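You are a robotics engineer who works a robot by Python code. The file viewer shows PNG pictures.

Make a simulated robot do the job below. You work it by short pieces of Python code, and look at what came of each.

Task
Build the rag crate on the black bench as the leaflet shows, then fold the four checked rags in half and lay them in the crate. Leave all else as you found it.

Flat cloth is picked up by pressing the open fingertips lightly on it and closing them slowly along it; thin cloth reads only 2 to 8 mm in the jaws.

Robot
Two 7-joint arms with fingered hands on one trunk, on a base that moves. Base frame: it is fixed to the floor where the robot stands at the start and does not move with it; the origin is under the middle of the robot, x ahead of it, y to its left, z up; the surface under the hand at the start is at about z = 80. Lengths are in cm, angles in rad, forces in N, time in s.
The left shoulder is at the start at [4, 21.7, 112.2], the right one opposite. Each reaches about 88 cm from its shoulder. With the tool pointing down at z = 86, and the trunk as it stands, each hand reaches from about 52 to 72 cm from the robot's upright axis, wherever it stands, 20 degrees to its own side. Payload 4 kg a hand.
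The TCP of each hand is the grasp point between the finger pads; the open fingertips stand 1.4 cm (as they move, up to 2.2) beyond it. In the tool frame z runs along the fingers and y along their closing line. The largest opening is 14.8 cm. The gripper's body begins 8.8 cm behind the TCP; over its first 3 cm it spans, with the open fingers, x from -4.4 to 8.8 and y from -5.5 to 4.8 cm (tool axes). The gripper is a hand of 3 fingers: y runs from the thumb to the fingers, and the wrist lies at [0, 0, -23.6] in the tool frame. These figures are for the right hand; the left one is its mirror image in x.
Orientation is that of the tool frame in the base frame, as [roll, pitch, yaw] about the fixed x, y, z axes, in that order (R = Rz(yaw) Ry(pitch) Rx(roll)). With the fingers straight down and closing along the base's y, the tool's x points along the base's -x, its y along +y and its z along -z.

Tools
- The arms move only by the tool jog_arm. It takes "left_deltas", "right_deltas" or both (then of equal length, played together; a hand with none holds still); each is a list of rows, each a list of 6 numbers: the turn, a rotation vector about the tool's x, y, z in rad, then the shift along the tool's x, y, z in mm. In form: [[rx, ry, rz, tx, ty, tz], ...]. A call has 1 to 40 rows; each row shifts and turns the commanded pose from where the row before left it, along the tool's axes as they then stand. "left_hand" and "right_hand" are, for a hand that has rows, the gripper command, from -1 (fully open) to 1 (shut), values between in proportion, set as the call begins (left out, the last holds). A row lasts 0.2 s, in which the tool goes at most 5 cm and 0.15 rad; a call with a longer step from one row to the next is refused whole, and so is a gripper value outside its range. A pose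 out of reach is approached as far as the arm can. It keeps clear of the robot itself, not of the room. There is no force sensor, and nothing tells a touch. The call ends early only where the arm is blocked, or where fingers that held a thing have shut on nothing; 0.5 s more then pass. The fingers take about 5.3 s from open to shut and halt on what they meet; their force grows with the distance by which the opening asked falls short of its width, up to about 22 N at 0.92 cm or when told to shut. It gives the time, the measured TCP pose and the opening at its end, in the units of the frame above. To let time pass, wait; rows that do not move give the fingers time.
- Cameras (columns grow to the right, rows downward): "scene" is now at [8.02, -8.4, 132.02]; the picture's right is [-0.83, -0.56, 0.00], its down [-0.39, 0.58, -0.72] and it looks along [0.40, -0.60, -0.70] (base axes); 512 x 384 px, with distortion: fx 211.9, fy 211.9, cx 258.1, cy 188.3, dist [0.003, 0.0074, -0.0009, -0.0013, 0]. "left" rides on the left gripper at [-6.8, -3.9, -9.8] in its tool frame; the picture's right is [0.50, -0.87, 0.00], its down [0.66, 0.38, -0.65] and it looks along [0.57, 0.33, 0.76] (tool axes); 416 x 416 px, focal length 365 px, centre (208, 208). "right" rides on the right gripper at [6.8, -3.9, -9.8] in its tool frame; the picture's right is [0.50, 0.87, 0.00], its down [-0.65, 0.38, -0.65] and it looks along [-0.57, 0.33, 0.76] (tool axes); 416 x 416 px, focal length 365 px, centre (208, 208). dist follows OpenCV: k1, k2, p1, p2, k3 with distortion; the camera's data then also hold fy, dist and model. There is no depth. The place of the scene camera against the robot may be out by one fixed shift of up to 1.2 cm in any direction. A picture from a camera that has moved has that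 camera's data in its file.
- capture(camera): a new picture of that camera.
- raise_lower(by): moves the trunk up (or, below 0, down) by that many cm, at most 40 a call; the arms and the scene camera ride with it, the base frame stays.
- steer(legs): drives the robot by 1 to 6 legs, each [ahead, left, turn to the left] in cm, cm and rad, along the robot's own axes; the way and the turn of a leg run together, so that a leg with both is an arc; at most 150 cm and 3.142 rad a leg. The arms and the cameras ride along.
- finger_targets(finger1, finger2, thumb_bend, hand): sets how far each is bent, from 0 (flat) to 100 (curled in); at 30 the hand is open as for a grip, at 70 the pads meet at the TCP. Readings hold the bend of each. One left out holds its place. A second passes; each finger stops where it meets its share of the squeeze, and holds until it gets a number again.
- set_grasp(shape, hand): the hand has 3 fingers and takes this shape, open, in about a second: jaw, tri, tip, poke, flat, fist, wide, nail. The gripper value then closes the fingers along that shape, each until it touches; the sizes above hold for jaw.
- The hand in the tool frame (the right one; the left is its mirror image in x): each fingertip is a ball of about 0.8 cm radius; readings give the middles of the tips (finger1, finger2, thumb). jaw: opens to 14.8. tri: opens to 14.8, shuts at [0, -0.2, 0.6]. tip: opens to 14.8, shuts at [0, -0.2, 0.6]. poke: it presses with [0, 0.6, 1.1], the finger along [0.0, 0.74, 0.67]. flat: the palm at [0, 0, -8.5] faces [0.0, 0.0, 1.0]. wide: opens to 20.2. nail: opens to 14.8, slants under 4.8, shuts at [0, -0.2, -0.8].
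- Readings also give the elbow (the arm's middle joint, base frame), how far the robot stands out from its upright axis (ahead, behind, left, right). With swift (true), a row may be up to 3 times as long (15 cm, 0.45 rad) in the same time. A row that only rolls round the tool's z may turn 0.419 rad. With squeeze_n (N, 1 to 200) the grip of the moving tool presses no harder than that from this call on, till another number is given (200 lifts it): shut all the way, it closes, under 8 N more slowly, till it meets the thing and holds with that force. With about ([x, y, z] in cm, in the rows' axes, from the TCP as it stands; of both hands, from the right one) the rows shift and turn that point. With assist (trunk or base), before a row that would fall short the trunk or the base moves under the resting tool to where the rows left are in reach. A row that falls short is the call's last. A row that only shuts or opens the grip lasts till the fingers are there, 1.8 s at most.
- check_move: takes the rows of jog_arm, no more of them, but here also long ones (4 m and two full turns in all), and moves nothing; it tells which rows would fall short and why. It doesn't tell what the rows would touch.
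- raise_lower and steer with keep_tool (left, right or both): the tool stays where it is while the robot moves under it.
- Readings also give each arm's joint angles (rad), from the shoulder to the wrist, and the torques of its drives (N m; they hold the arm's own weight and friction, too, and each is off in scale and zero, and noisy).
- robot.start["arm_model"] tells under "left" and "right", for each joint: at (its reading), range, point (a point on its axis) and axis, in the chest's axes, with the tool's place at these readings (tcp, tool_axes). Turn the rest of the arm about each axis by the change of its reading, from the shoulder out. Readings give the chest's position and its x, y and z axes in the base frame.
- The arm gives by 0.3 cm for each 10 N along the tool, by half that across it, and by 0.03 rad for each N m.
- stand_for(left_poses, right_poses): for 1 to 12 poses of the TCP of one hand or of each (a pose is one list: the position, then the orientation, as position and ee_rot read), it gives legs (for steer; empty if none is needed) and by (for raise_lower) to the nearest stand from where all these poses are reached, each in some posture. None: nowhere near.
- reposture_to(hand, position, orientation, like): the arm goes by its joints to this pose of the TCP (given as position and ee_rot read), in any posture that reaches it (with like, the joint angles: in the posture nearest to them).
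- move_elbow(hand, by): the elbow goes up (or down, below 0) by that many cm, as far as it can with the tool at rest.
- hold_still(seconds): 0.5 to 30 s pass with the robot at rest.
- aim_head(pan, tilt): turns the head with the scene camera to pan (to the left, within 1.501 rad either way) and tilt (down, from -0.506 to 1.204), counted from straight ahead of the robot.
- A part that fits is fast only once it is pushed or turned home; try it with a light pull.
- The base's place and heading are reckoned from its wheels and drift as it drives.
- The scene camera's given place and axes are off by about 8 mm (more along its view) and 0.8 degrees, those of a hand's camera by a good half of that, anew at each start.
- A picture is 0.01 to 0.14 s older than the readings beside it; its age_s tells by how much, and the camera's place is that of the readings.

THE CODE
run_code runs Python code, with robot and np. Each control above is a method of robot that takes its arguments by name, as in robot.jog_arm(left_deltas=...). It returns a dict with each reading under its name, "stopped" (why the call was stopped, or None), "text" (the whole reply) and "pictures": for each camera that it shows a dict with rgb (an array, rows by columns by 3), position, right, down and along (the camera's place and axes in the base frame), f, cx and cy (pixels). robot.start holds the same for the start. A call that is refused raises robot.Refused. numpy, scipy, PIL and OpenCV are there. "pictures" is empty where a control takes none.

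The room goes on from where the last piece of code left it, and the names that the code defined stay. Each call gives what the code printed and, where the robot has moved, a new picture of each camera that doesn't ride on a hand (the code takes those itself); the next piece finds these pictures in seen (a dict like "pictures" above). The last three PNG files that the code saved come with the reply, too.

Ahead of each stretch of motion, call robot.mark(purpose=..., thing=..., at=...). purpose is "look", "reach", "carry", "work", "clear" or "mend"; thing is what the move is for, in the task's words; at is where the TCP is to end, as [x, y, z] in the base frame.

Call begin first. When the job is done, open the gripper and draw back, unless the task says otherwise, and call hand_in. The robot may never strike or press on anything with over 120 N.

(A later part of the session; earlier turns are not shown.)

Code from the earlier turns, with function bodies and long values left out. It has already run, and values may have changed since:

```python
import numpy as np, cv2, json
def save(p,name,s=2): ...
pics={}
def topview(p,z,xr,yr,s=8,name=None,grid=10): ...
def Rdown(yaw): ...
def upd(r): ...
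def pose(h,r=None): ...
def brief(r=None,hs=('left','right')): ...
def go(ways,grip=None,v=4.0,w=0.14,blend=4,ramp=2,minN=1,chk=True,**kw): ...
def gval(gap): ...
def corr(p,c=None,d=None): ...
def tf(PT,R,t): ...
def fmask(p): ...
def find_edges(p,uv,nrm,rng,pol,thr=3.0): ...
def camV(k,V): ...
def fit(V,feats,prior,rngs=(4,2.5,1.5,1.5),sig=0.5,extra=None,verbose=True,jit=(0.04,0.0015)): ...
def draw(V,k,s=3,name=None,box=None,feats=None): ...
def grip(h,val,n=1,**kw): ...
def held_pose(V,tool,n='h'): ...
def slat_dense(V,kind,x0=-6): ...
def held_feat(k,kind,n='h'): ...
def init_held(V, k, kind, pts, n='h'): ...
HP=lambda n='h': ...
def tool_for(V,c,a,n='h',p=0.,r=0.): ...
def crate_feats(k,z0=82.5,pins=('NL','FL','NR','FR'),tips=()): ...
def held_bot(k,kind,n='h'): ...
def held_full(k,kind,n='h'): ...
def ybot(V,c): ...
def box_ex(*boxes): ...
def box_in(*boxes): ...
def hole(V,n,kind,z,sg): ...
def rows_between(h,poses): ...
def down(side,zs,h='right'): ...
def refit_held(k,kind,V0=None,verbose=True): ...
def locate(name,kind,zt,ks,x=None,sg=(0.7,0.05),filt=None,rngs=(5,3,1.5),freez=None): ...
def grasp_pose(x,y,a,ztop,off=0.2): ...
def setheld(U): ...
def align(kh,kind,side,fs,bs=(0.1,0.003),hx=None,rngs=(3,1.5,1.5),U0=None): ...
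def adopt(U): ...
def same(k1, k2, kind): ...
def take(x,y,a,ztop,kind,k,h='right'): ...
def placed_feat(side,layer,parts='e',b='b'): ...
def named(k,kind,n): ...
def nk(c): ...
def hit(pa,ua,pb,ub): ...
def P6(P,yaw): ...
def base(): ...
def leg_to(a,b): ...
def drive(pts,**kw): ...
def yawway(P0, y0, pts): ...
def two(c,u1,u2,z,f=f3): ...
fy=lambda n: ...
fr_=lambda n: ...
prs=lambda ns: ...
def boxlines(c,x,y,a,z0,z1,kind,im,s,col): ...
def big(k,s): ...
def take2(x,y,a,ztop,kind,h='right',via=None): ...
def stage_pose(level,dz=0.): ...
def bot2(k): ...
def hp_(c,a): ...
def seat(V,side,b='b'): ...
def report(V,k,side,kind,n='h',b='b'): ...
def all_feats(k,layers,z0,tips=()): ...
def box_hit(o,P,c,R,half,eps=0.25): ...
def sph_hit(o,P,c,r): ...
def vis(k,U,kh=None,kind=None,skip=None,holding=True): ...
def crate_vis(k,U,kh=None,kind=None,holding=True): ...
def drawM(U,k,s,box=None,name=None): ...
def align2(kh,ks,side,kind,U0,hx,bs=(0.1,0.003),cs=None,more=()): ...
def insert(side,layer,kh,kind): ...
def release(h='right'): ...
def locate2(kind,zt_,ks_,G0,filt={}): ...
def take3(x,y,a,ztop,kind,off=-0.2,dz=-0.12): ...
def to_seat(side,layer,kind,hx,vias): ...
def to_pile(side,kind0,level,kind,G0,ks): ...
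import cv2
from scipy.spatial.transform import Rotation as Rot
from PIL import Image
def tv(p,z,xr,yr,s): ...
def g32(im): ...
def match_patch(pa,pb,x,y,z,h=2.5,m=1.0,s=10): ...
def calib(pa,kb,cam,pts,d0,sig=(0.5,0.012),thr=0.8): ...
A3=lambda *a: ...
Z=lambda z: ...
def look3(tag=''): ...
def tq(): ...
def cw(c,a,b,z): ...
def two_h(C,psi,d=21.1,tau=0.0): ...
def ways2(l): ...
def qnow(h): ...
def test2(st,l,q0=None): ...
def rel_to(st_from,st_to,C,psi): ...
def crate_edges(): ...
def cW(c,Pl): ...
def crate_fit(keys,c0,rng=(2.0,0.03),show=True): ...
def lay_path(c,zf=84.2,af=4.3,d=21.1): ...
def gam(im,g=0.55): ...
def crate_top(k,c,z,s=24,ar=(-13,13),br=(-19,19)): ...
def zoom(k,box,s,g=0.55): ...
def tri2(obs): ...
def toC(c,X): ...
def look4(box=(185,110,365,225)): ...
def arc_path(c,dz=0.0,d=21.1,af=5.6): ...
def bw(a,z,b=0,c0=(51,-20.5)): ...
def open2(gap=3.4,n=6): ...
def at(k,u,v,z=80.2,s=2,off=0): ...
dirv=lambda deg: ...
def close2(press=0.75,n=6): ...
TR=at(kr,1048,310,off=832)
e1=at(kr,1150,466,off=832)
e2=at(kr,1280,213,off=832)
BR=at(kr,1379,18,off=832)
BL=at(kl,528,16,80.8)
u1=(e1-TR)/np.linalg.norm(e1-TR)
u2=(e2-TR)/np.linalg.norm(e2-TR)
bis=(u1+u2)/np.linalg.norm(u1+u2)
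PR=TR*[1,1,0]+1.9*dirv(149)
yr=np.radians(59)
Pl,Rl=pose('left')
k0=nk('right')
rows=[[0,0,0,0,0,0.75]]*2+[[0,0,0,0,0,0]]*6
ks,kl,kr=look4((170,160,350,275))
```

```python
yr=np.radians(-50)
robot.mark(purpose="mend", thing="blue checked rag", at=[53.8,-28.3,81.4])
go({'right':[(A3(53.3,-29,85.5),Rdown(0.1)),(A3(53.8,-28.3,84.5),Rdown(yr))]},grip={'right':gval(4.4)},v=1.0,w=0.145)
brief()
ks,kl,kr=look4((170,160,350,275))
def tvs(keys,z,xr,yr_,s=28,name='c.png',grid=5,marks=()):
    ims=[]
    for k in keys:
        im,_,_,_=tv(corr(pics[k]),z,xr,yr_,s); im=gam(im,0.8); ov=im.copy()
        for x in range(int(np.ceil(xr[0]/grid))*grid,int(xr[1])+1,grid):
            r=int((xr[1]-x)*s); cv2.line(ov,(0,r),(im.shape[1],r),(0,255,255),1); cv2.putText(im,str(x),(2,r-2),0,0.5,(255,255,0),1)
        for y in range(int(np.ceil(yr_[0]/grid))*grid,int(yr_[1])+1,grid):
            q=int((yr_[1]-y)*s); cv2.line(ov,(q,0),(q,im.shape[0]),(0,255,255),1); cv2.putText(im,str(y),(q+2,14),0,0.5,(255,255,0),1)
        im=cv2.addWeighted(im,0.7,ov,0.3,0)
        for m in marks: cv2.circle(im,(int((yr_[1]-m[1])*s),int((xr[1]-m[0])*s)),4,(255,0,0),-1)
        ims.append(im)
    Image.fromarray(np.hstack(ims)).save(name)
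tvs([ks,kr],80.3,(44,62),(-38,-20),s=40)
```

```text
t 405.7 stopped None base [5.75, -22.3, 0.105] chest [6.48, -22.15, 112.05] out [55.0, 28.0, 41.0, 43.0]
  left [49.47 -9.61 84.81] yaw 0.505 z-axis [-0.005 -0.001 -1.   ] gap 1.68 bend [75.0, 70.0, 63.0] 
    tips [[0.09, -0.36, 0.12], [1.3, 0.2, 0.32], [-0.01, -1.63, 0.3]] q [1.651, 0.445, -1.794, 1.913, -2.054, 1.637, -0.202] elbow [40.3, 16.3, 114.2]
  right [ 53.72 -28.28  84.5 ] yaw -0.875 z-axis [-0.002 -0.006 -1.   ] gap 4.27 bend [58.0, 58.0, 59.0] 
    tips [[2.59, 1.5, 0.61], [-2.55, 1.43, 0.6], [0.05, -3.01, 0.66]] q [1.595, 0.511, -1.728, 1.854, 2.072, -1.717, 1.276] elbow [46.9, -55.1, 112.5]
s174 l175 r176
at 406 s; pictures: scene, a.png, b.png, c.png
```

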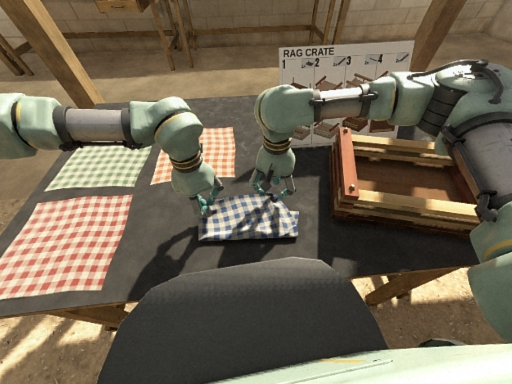

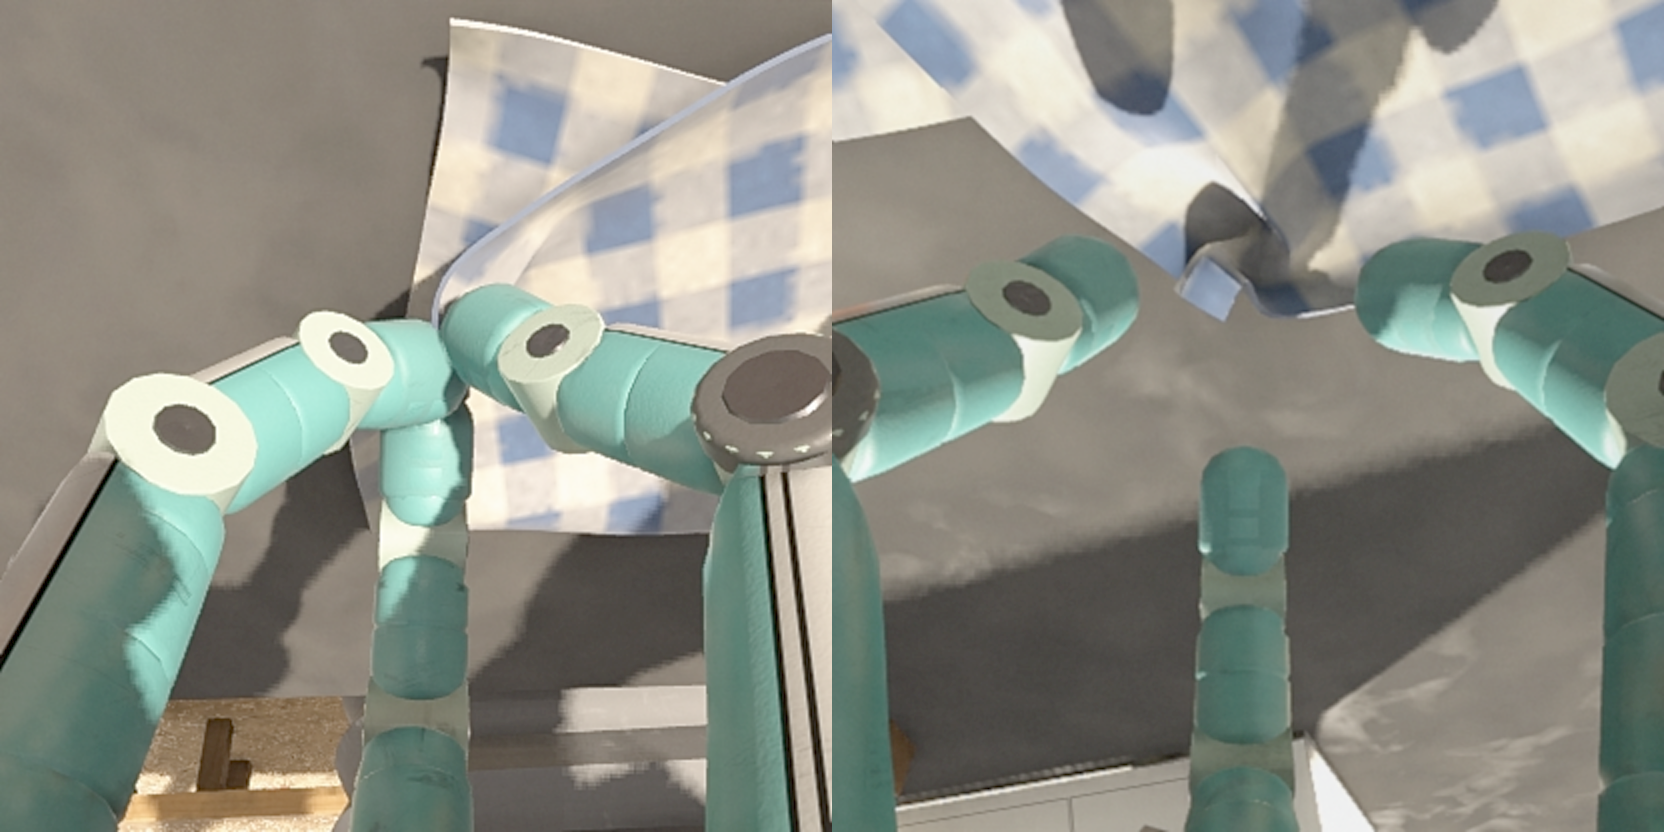

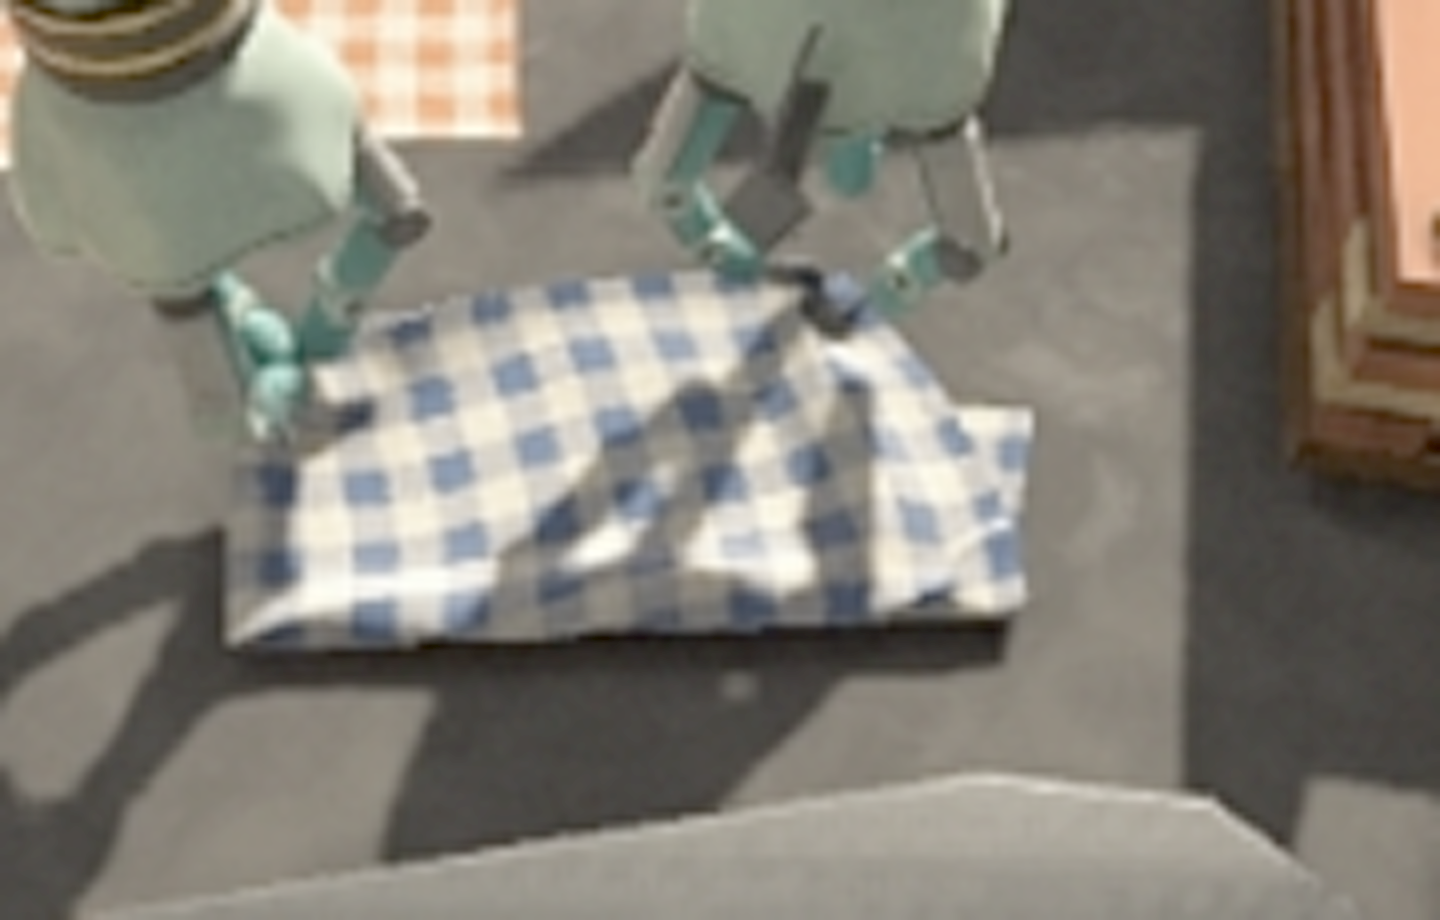

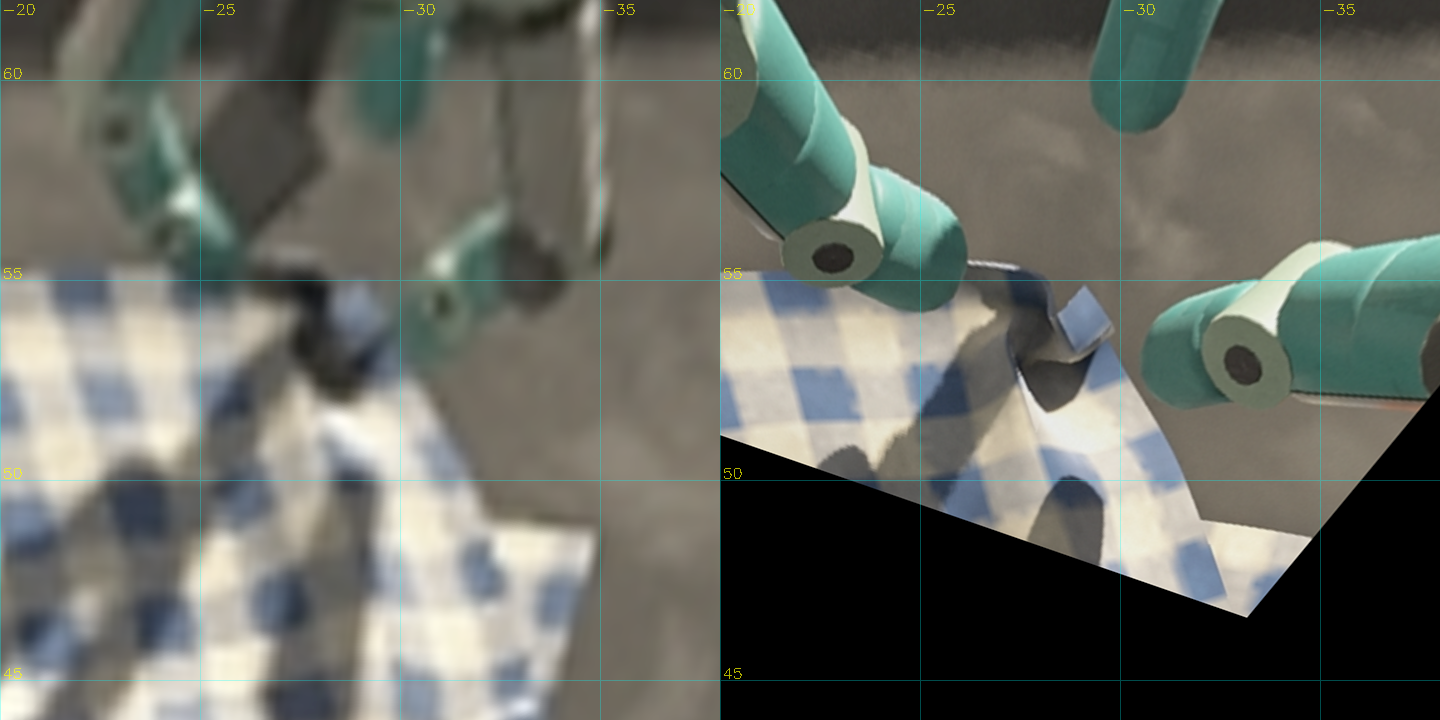

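```python
PR=A3(53.1,-27.9,0)
go({'right':[(PR+Z(81.35),Rdown(yr))]},v=1.0); brief(hs=('right',))
rows=[[0,0,0,0,0,0.5]]*2+[[0,0,0,0,0,0]]*6
upd(robot.jog_arm(right_deltas=rows,right_hand=1)); brief(hs=('right',))
ks,kl,kr=look4((170,160,350,275))
```

```text
t 407.2 stopped None base [5.75, -22.3, 0.105] chest [6.45, -22.16, 112.06] out [55.0, 28.0, 41.0, 43.0]
  right [ 53.17 -27.91  81.58] yaw -0.866 z-axis [-0.002  0.002 -1.   ] gap 4.3 bend [58.0, 58.0, 59.0] 
    tips [[2.59, 1.5, 0.61], [-2.55, 1.43, 0.6], [0.05, -3.01, 0.66]] q [1.531, 0.504, -1.735, 1.855, 1.991, -1.681, 1.269] elbow [46.9, -54.9, 110.3]
t 410.7 stopped None base [5.75, -22.3, 0.105] chest [6.46, -22.15, 112.06] out [55.0, 28.0, 41.0, 43.0]
  right [ 53.14 -27.88  81.34] yaw -0.866 z-axis [-0.004  0.004 -1.   ] gap 1.89 bend [68.0, 76.0, 62.0] 
    tips [[1.23, 0.35, 0.27], [0.29, -0.44, 0.21], [0.03, -1.83, 0.25]] q [1.525, 0.504, -1.737, 1.855, 1.986, -1.677, 1.267] elbow [46.9, -54.9, 110.1]
s177 l178 r179
at 411 s; pictures: scene, a.png, b.png
```

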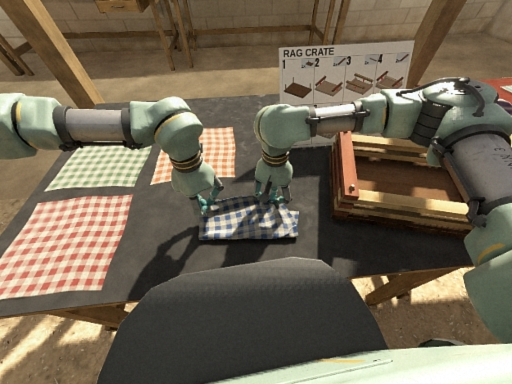

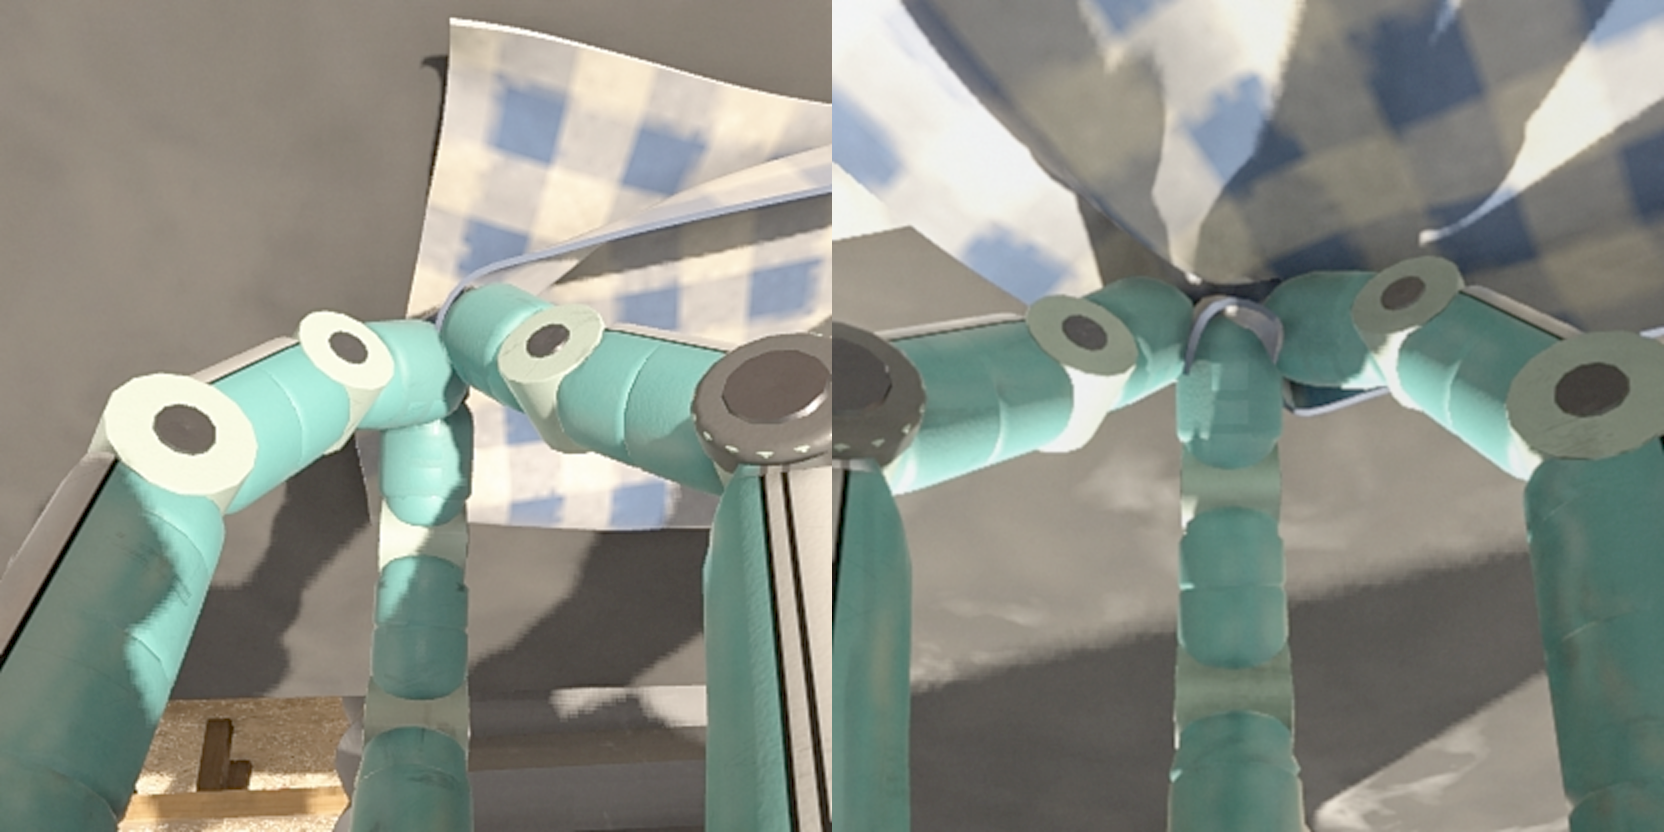

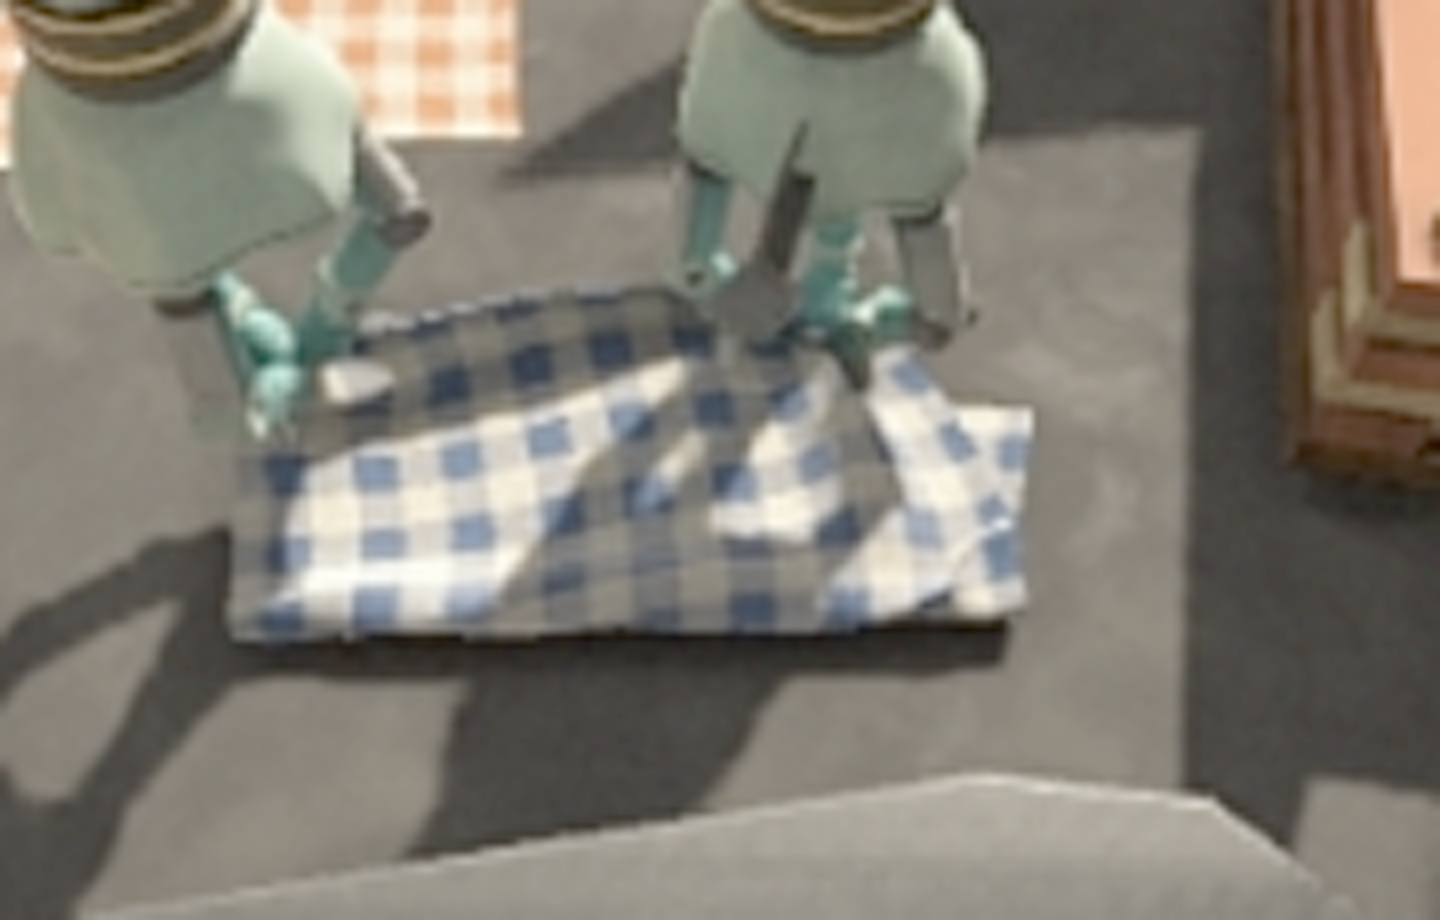

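```python
YL,YR=np.radians(18),np.radians(-61)
def two_h(C,psi,d=21.1,tau=0.0):
    Rm=Rot.from_euler('z',psi).as_matrix(); Rt=Rm@Rot.from_euler('y',-tau).as_matrix()@Rm.T
    e=Rm@A3(0,d/2,0); C=np.array(C,float)
    return (C+e,Rt@Rdown(psi+YL)),(C-e,Rt@Rdown(psi+YR))
E=A3(51.45,-22.75,-0.236)
robot.mark(purpose="work", thing="blue checked rag", at=[float(x) for x in two_h(cw(E,-12,0,90.5),E[2],19.2)[1][0]])
go(ways2([(A3(49,-19,86),0.12,19.0),(cw(E,-8,0.8,89.5),-0.1,19.2),(cw(E,-12,0,90.5),E[2],19.2)]),v=1.4,w=0.08,blend=2)
brief()
ks,kl,kr=look4((160,160,340,275))
tvs([ks,kl,kr],80.3,(32,60),(-38,-4),s=18)
```

```text
t 414.4 stopped None base [5.75, -22.3, 0.105] chest [6.41, -22.16, 112.73] out [46.0, 28.0, 42.0, 44.0]
  left [ 42.02 -10.67  90.48] yaw 0.082 z-axis [-0.     0.002 -1.   ] gap 1.65 bend [74.0, 70.0, 63.0] 
    tips [[0.12, -0.23, 0.26], [1.3, 0.2, 0.32], [-0.01, -1.63, 0.3]] q [1.773, 0.459, -1.759, 2.196, -1.984, 1.663, -0.382] elbow [39.6, 16.7, 119.1]
  right [ 37.46 -29.23  90.36] yaw -1.301 z-axis [ 0.007 -0.002 -1.   ] gap 1.82 bend [68.0, 76.0, 62.0] 
    tips [[1.35, 0.43, 0.39], [0.47, -0.58, 0.24], [0.03, -1.83, 0.25]] q [1.848, 0.494, -1.829, 2.459, 2.08, -1.562, 2.22] elbow [46.0, -54.7, 121.3]
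s180 l181 r182
at 415 s; pictures: scene, a.png, b.png, c.png
```

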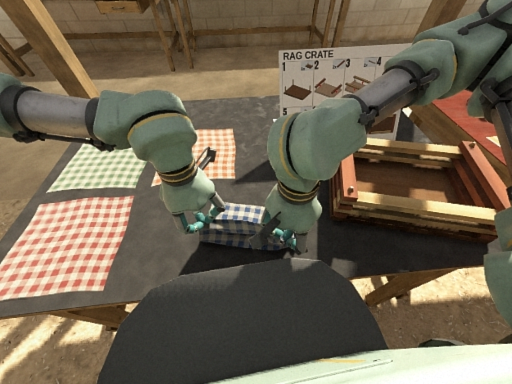

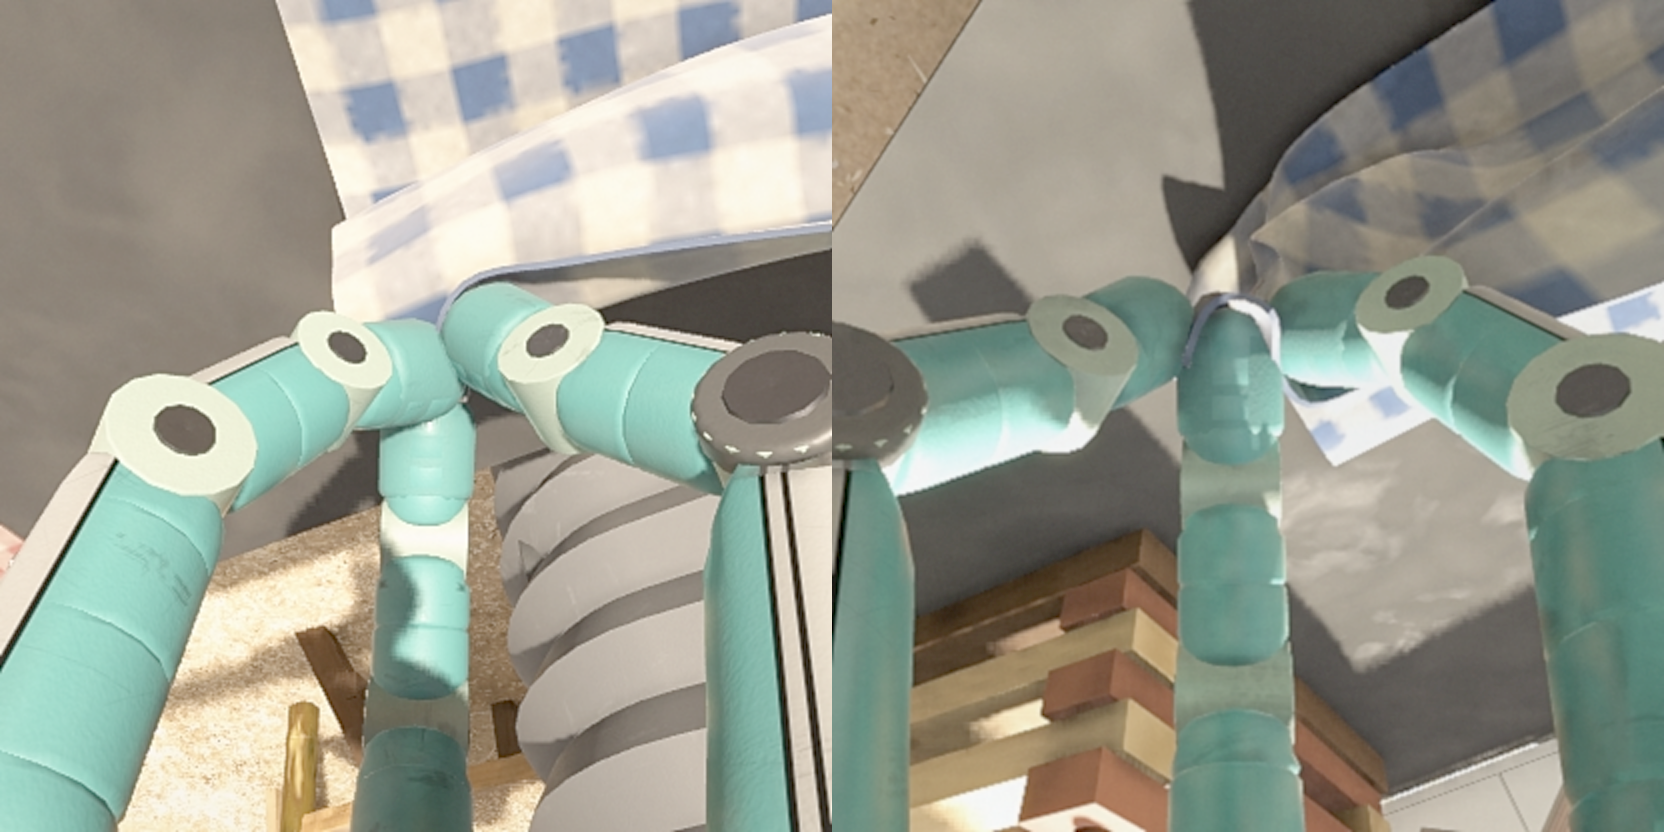

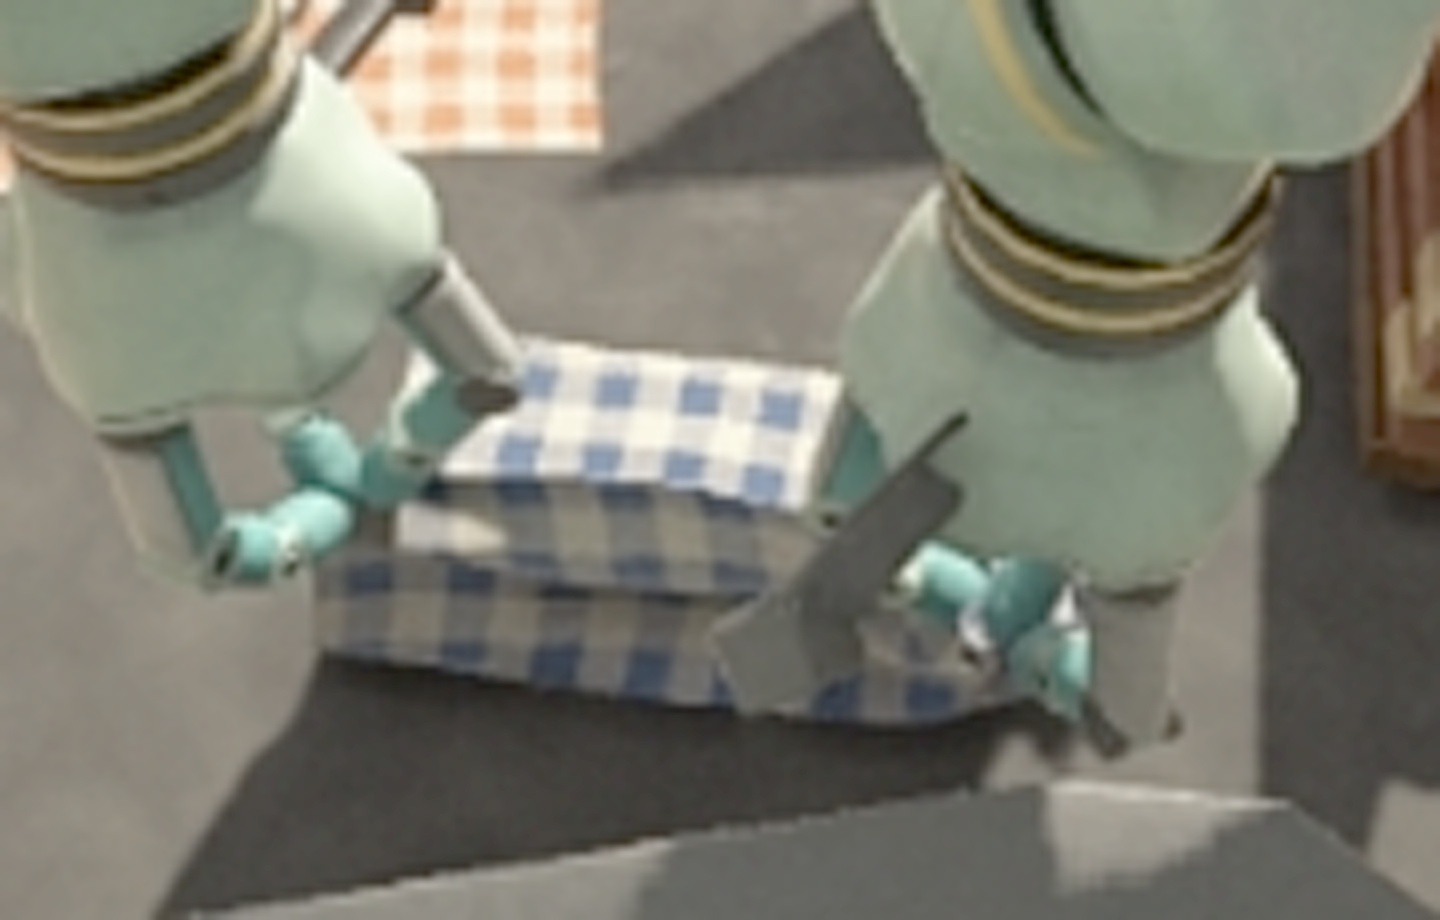

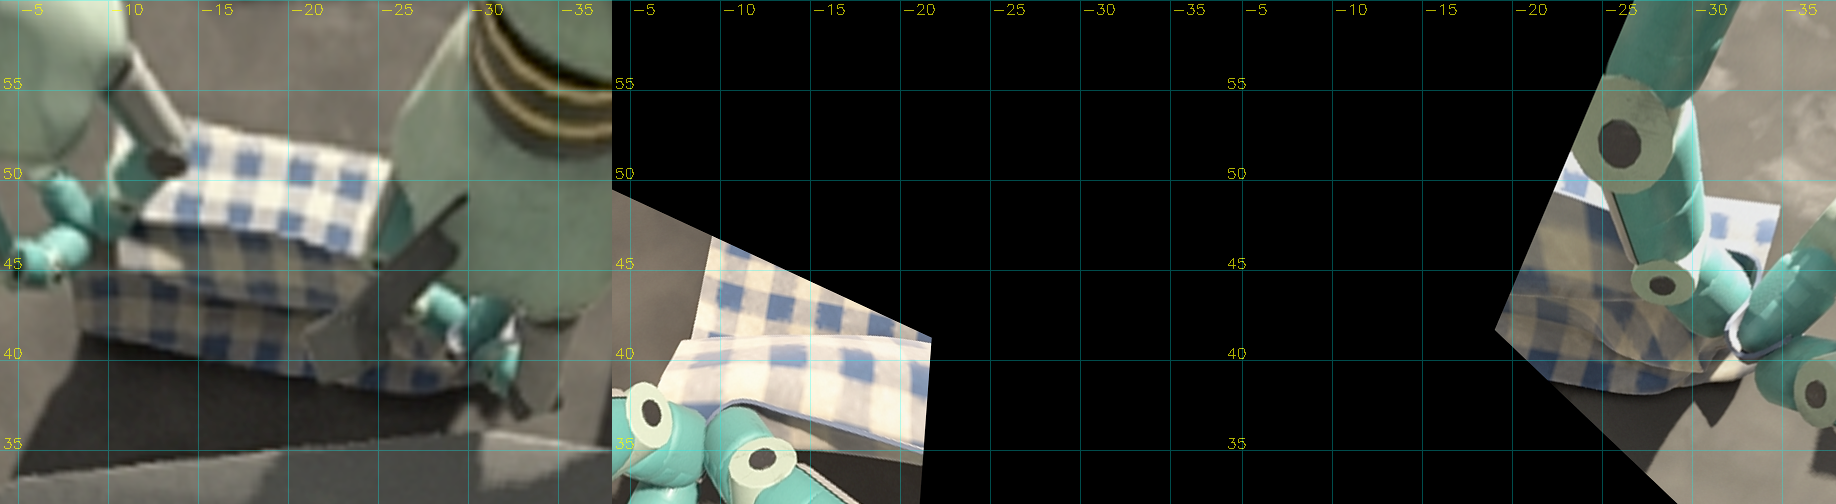

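```python
robot.mark(purpose="work", thing="blue checked rag", at=[float(x) for x in two_h(cw(E,-2.2,0,82.3),E[2],19.4)[1][0]])
go(ways2([(cw(E,-8.3,0,89.7),E[2],19.3),(cw(E,-4.6,0,87),E[2],19.4),(cw(E,-2.7,0,84),E[2],19.4),(cw(E,-2.2,0,82.3),E[2],19.4)]),v=1.2,w=0.08,blend=2)
brief()
ks,kl,kr=look4((160,160,340,275))
tvs([ks,kl,kr],80.3,(32,60),(-38,-4),s=18)
```

```text
t 418.0 stopped None base [5.75, -22.3, 0.105] chest [6.47, -22.19, 113.29] out [56.0, 28.0, 37.0, 48.0]
  left [ 51.57 -12.83  82.29] yaw 0.081 z-axis [ 0.005  0.002 -1.   ] gap 1.65 bend [74.0, 70.0, 63.0] 
    tips [[0.14, -0.33, 0.2], [1.3, 0.2, 0.32], [-0.01, -1.63, 0.3]] q [1.611, 0.328, -1.864, 1.78, -2.051, 1.532, -0.59] elbow [42.1, 12.4, 113.9]
  right [ 47.05 -31.73  82.29] yaw -1.306 z-axis [-0.002  0.002 -1.   ] gap 1.78 bend [68.0, 76.0, 62.0] 
    tips [[1.35, 0.43, 0.39], [0.47, -0.58, 0.24], [0.03, -1.83, 0.25]] q [1.588, 0.618, -1.854, 2.136, 1.902, -1.588, 1.841] elbow [45.4, -58.8, 113.1]
s183 l184 r185
at 418 s; pictures: scene, a.png, b.png, c.png
```

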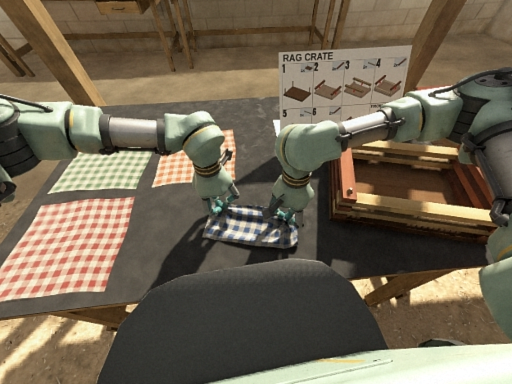

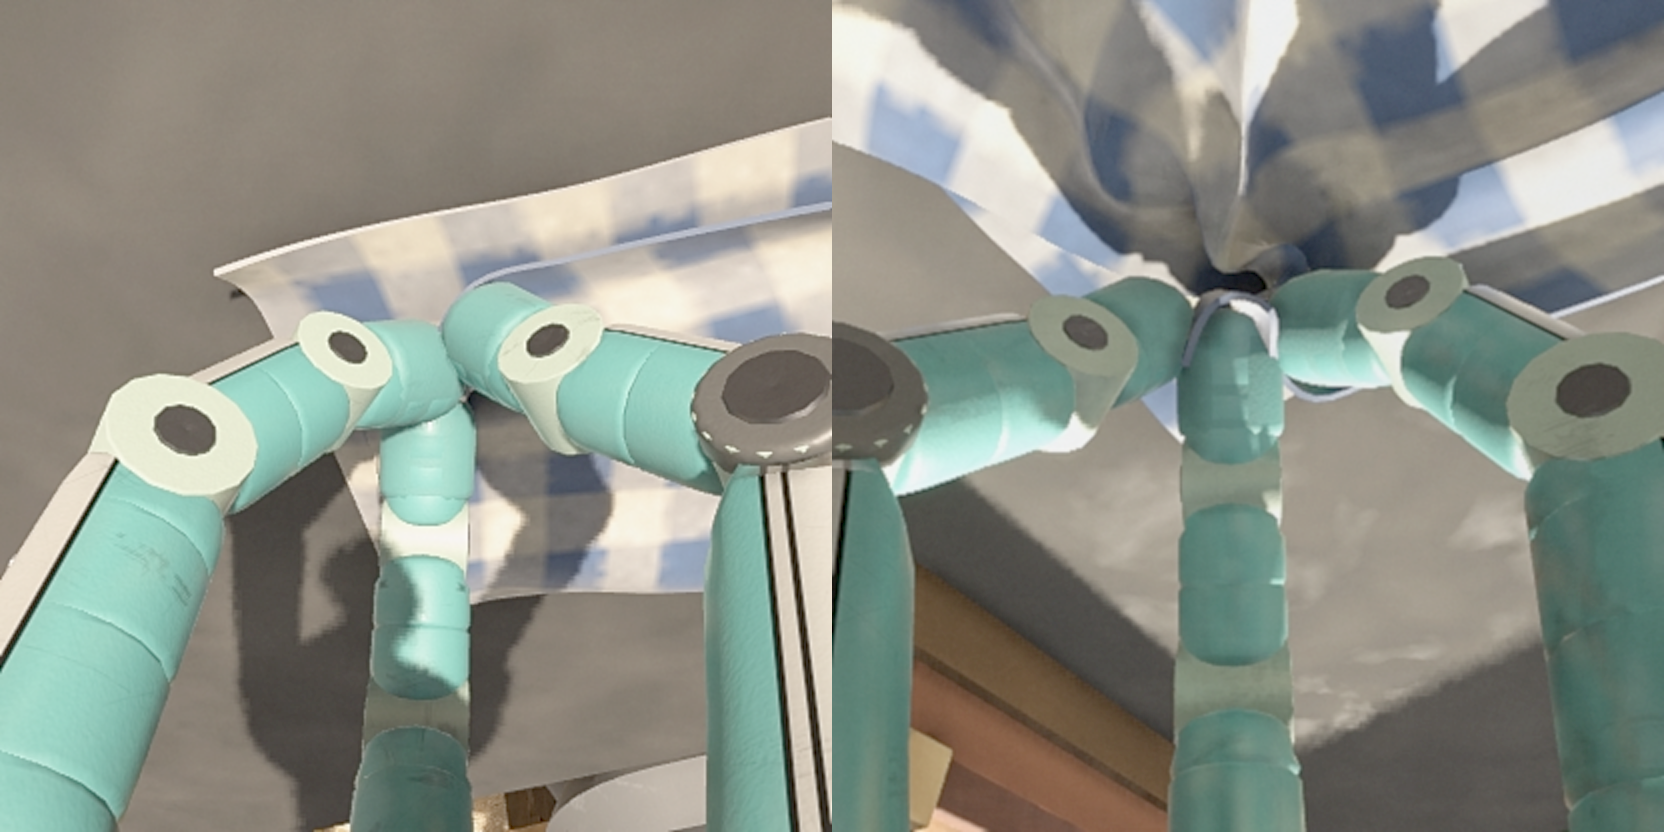

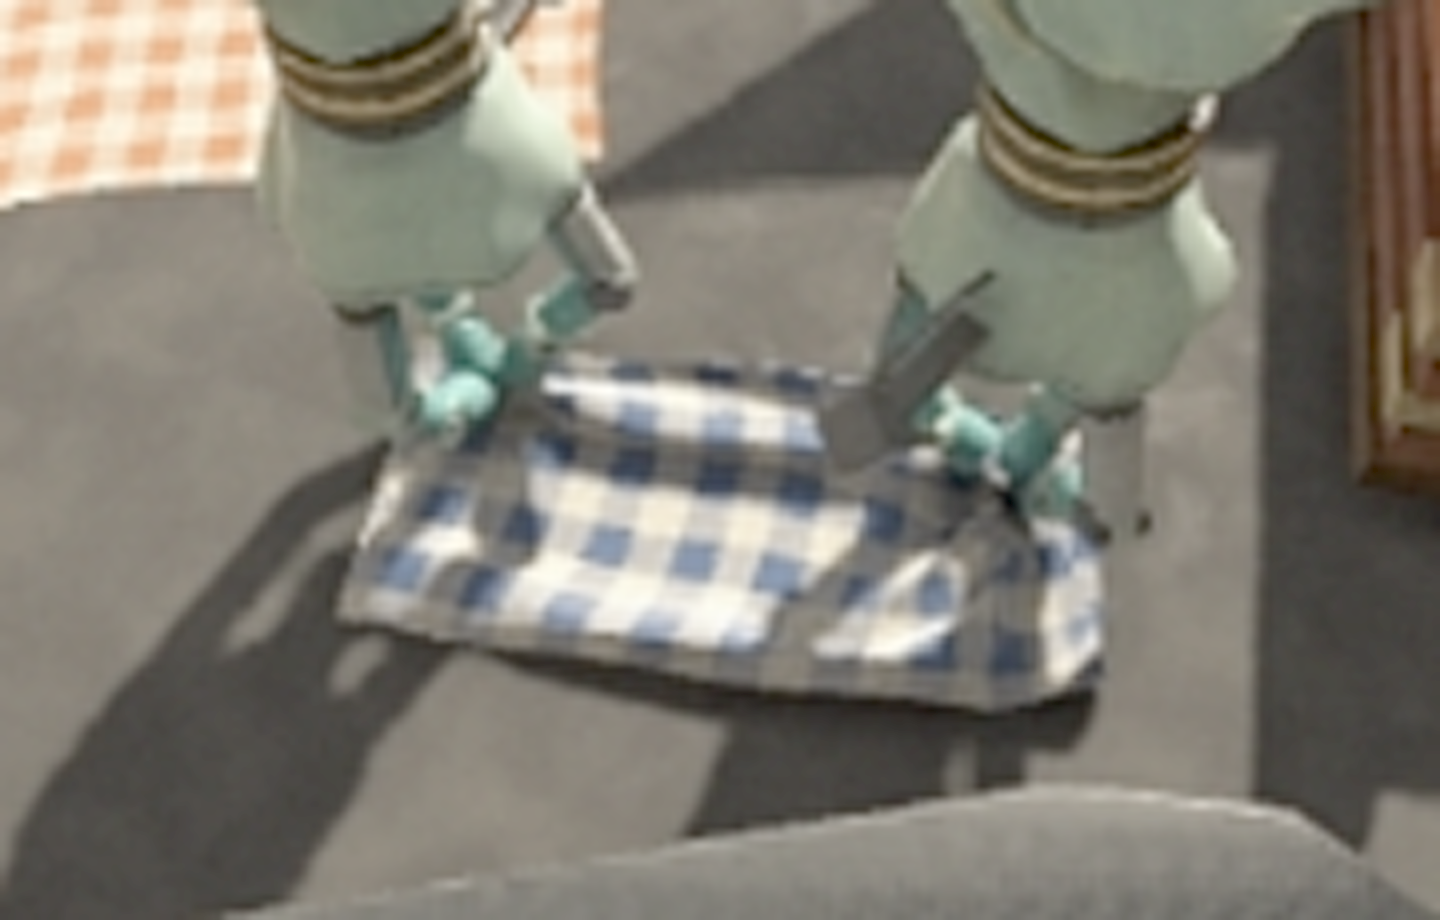

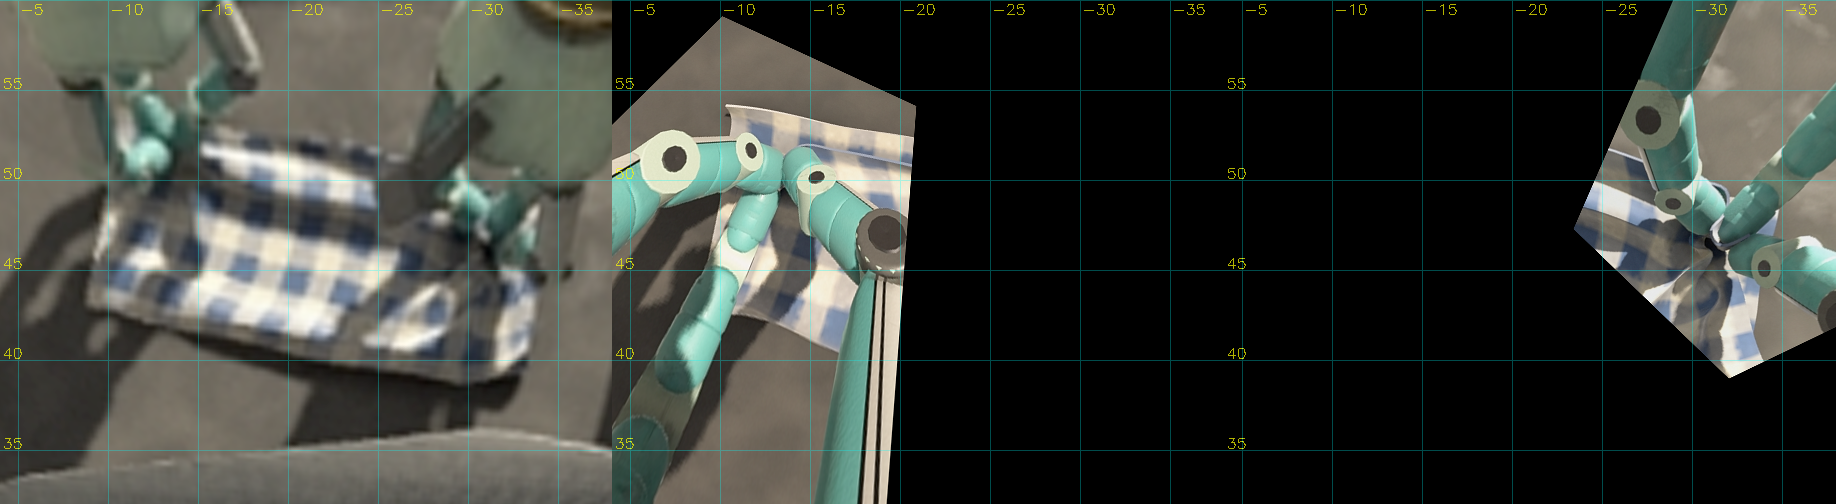

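```python
robot.mark(purpose="clear", thing="blue checked rag", at=[float(x) for x in two_h(cw(E,-1.5,0,86),E[2],21)[1][0]])
go(ways2([(cw(E,-1.9,0,81.8),E[2],19.7)]),v=0.6)
go(ways2([(cw(E,-1.3,0,81.8),E[2],21.2)]),grip={'left':gval(5.2),'right':gval(5.2)},v=0.2,minN=9,ramp=1)
brief()
go(ways2([(cw(E,-1.3,0,86.5),E[2],21.2)]),v=1.5)
ks,kl,kr=look4((160,160,340,275))
tvs([ks,kl,kr],80.3,(32,60),(-38,-4),s=18)
```

```text
t 422.1 stopped None base [5.75, -22.3, 0.105] chest [6.45, -22.19, 113.29] out [57.0, 28.0, 38.0, 48.0]
  left [ 52.69 -12.04  81.8 ] yaw 0.081 z-axis [ 0.002  0.002 -1.   ] gap 5.14 bend [56.0, 56.0, 56.0] 
    tips [[-2.87, 1.69, 0.54], [2.87, 1.67, 0.54], [-0.01, -3.44, 0.55]] q [1.604, 0.335, -1.871, 1.733, -2.037, 1.522, -0.641] elbow [42.0, 12.7, 113.7]
  right [ 47.7  -32.8   81.72] yaw -1.304 z-axis [ 0.001 -0.002 -1.   ] gap 5.21 bend [56.0, 56.0, 56.0] 
    tips [[2.96, 1.77, 0.56], [-2.87, 1.77, 0.57], [-0.03, -3.42, 0.63]] q [1.576, 0.646, -1.857, 2.121, 1.888, -1.587, 1.803] elbow [44.9, -59.7, 112.7]
s186 l187 r188
at 424 s; pictures: scene, a.png, b.png, c.png
```

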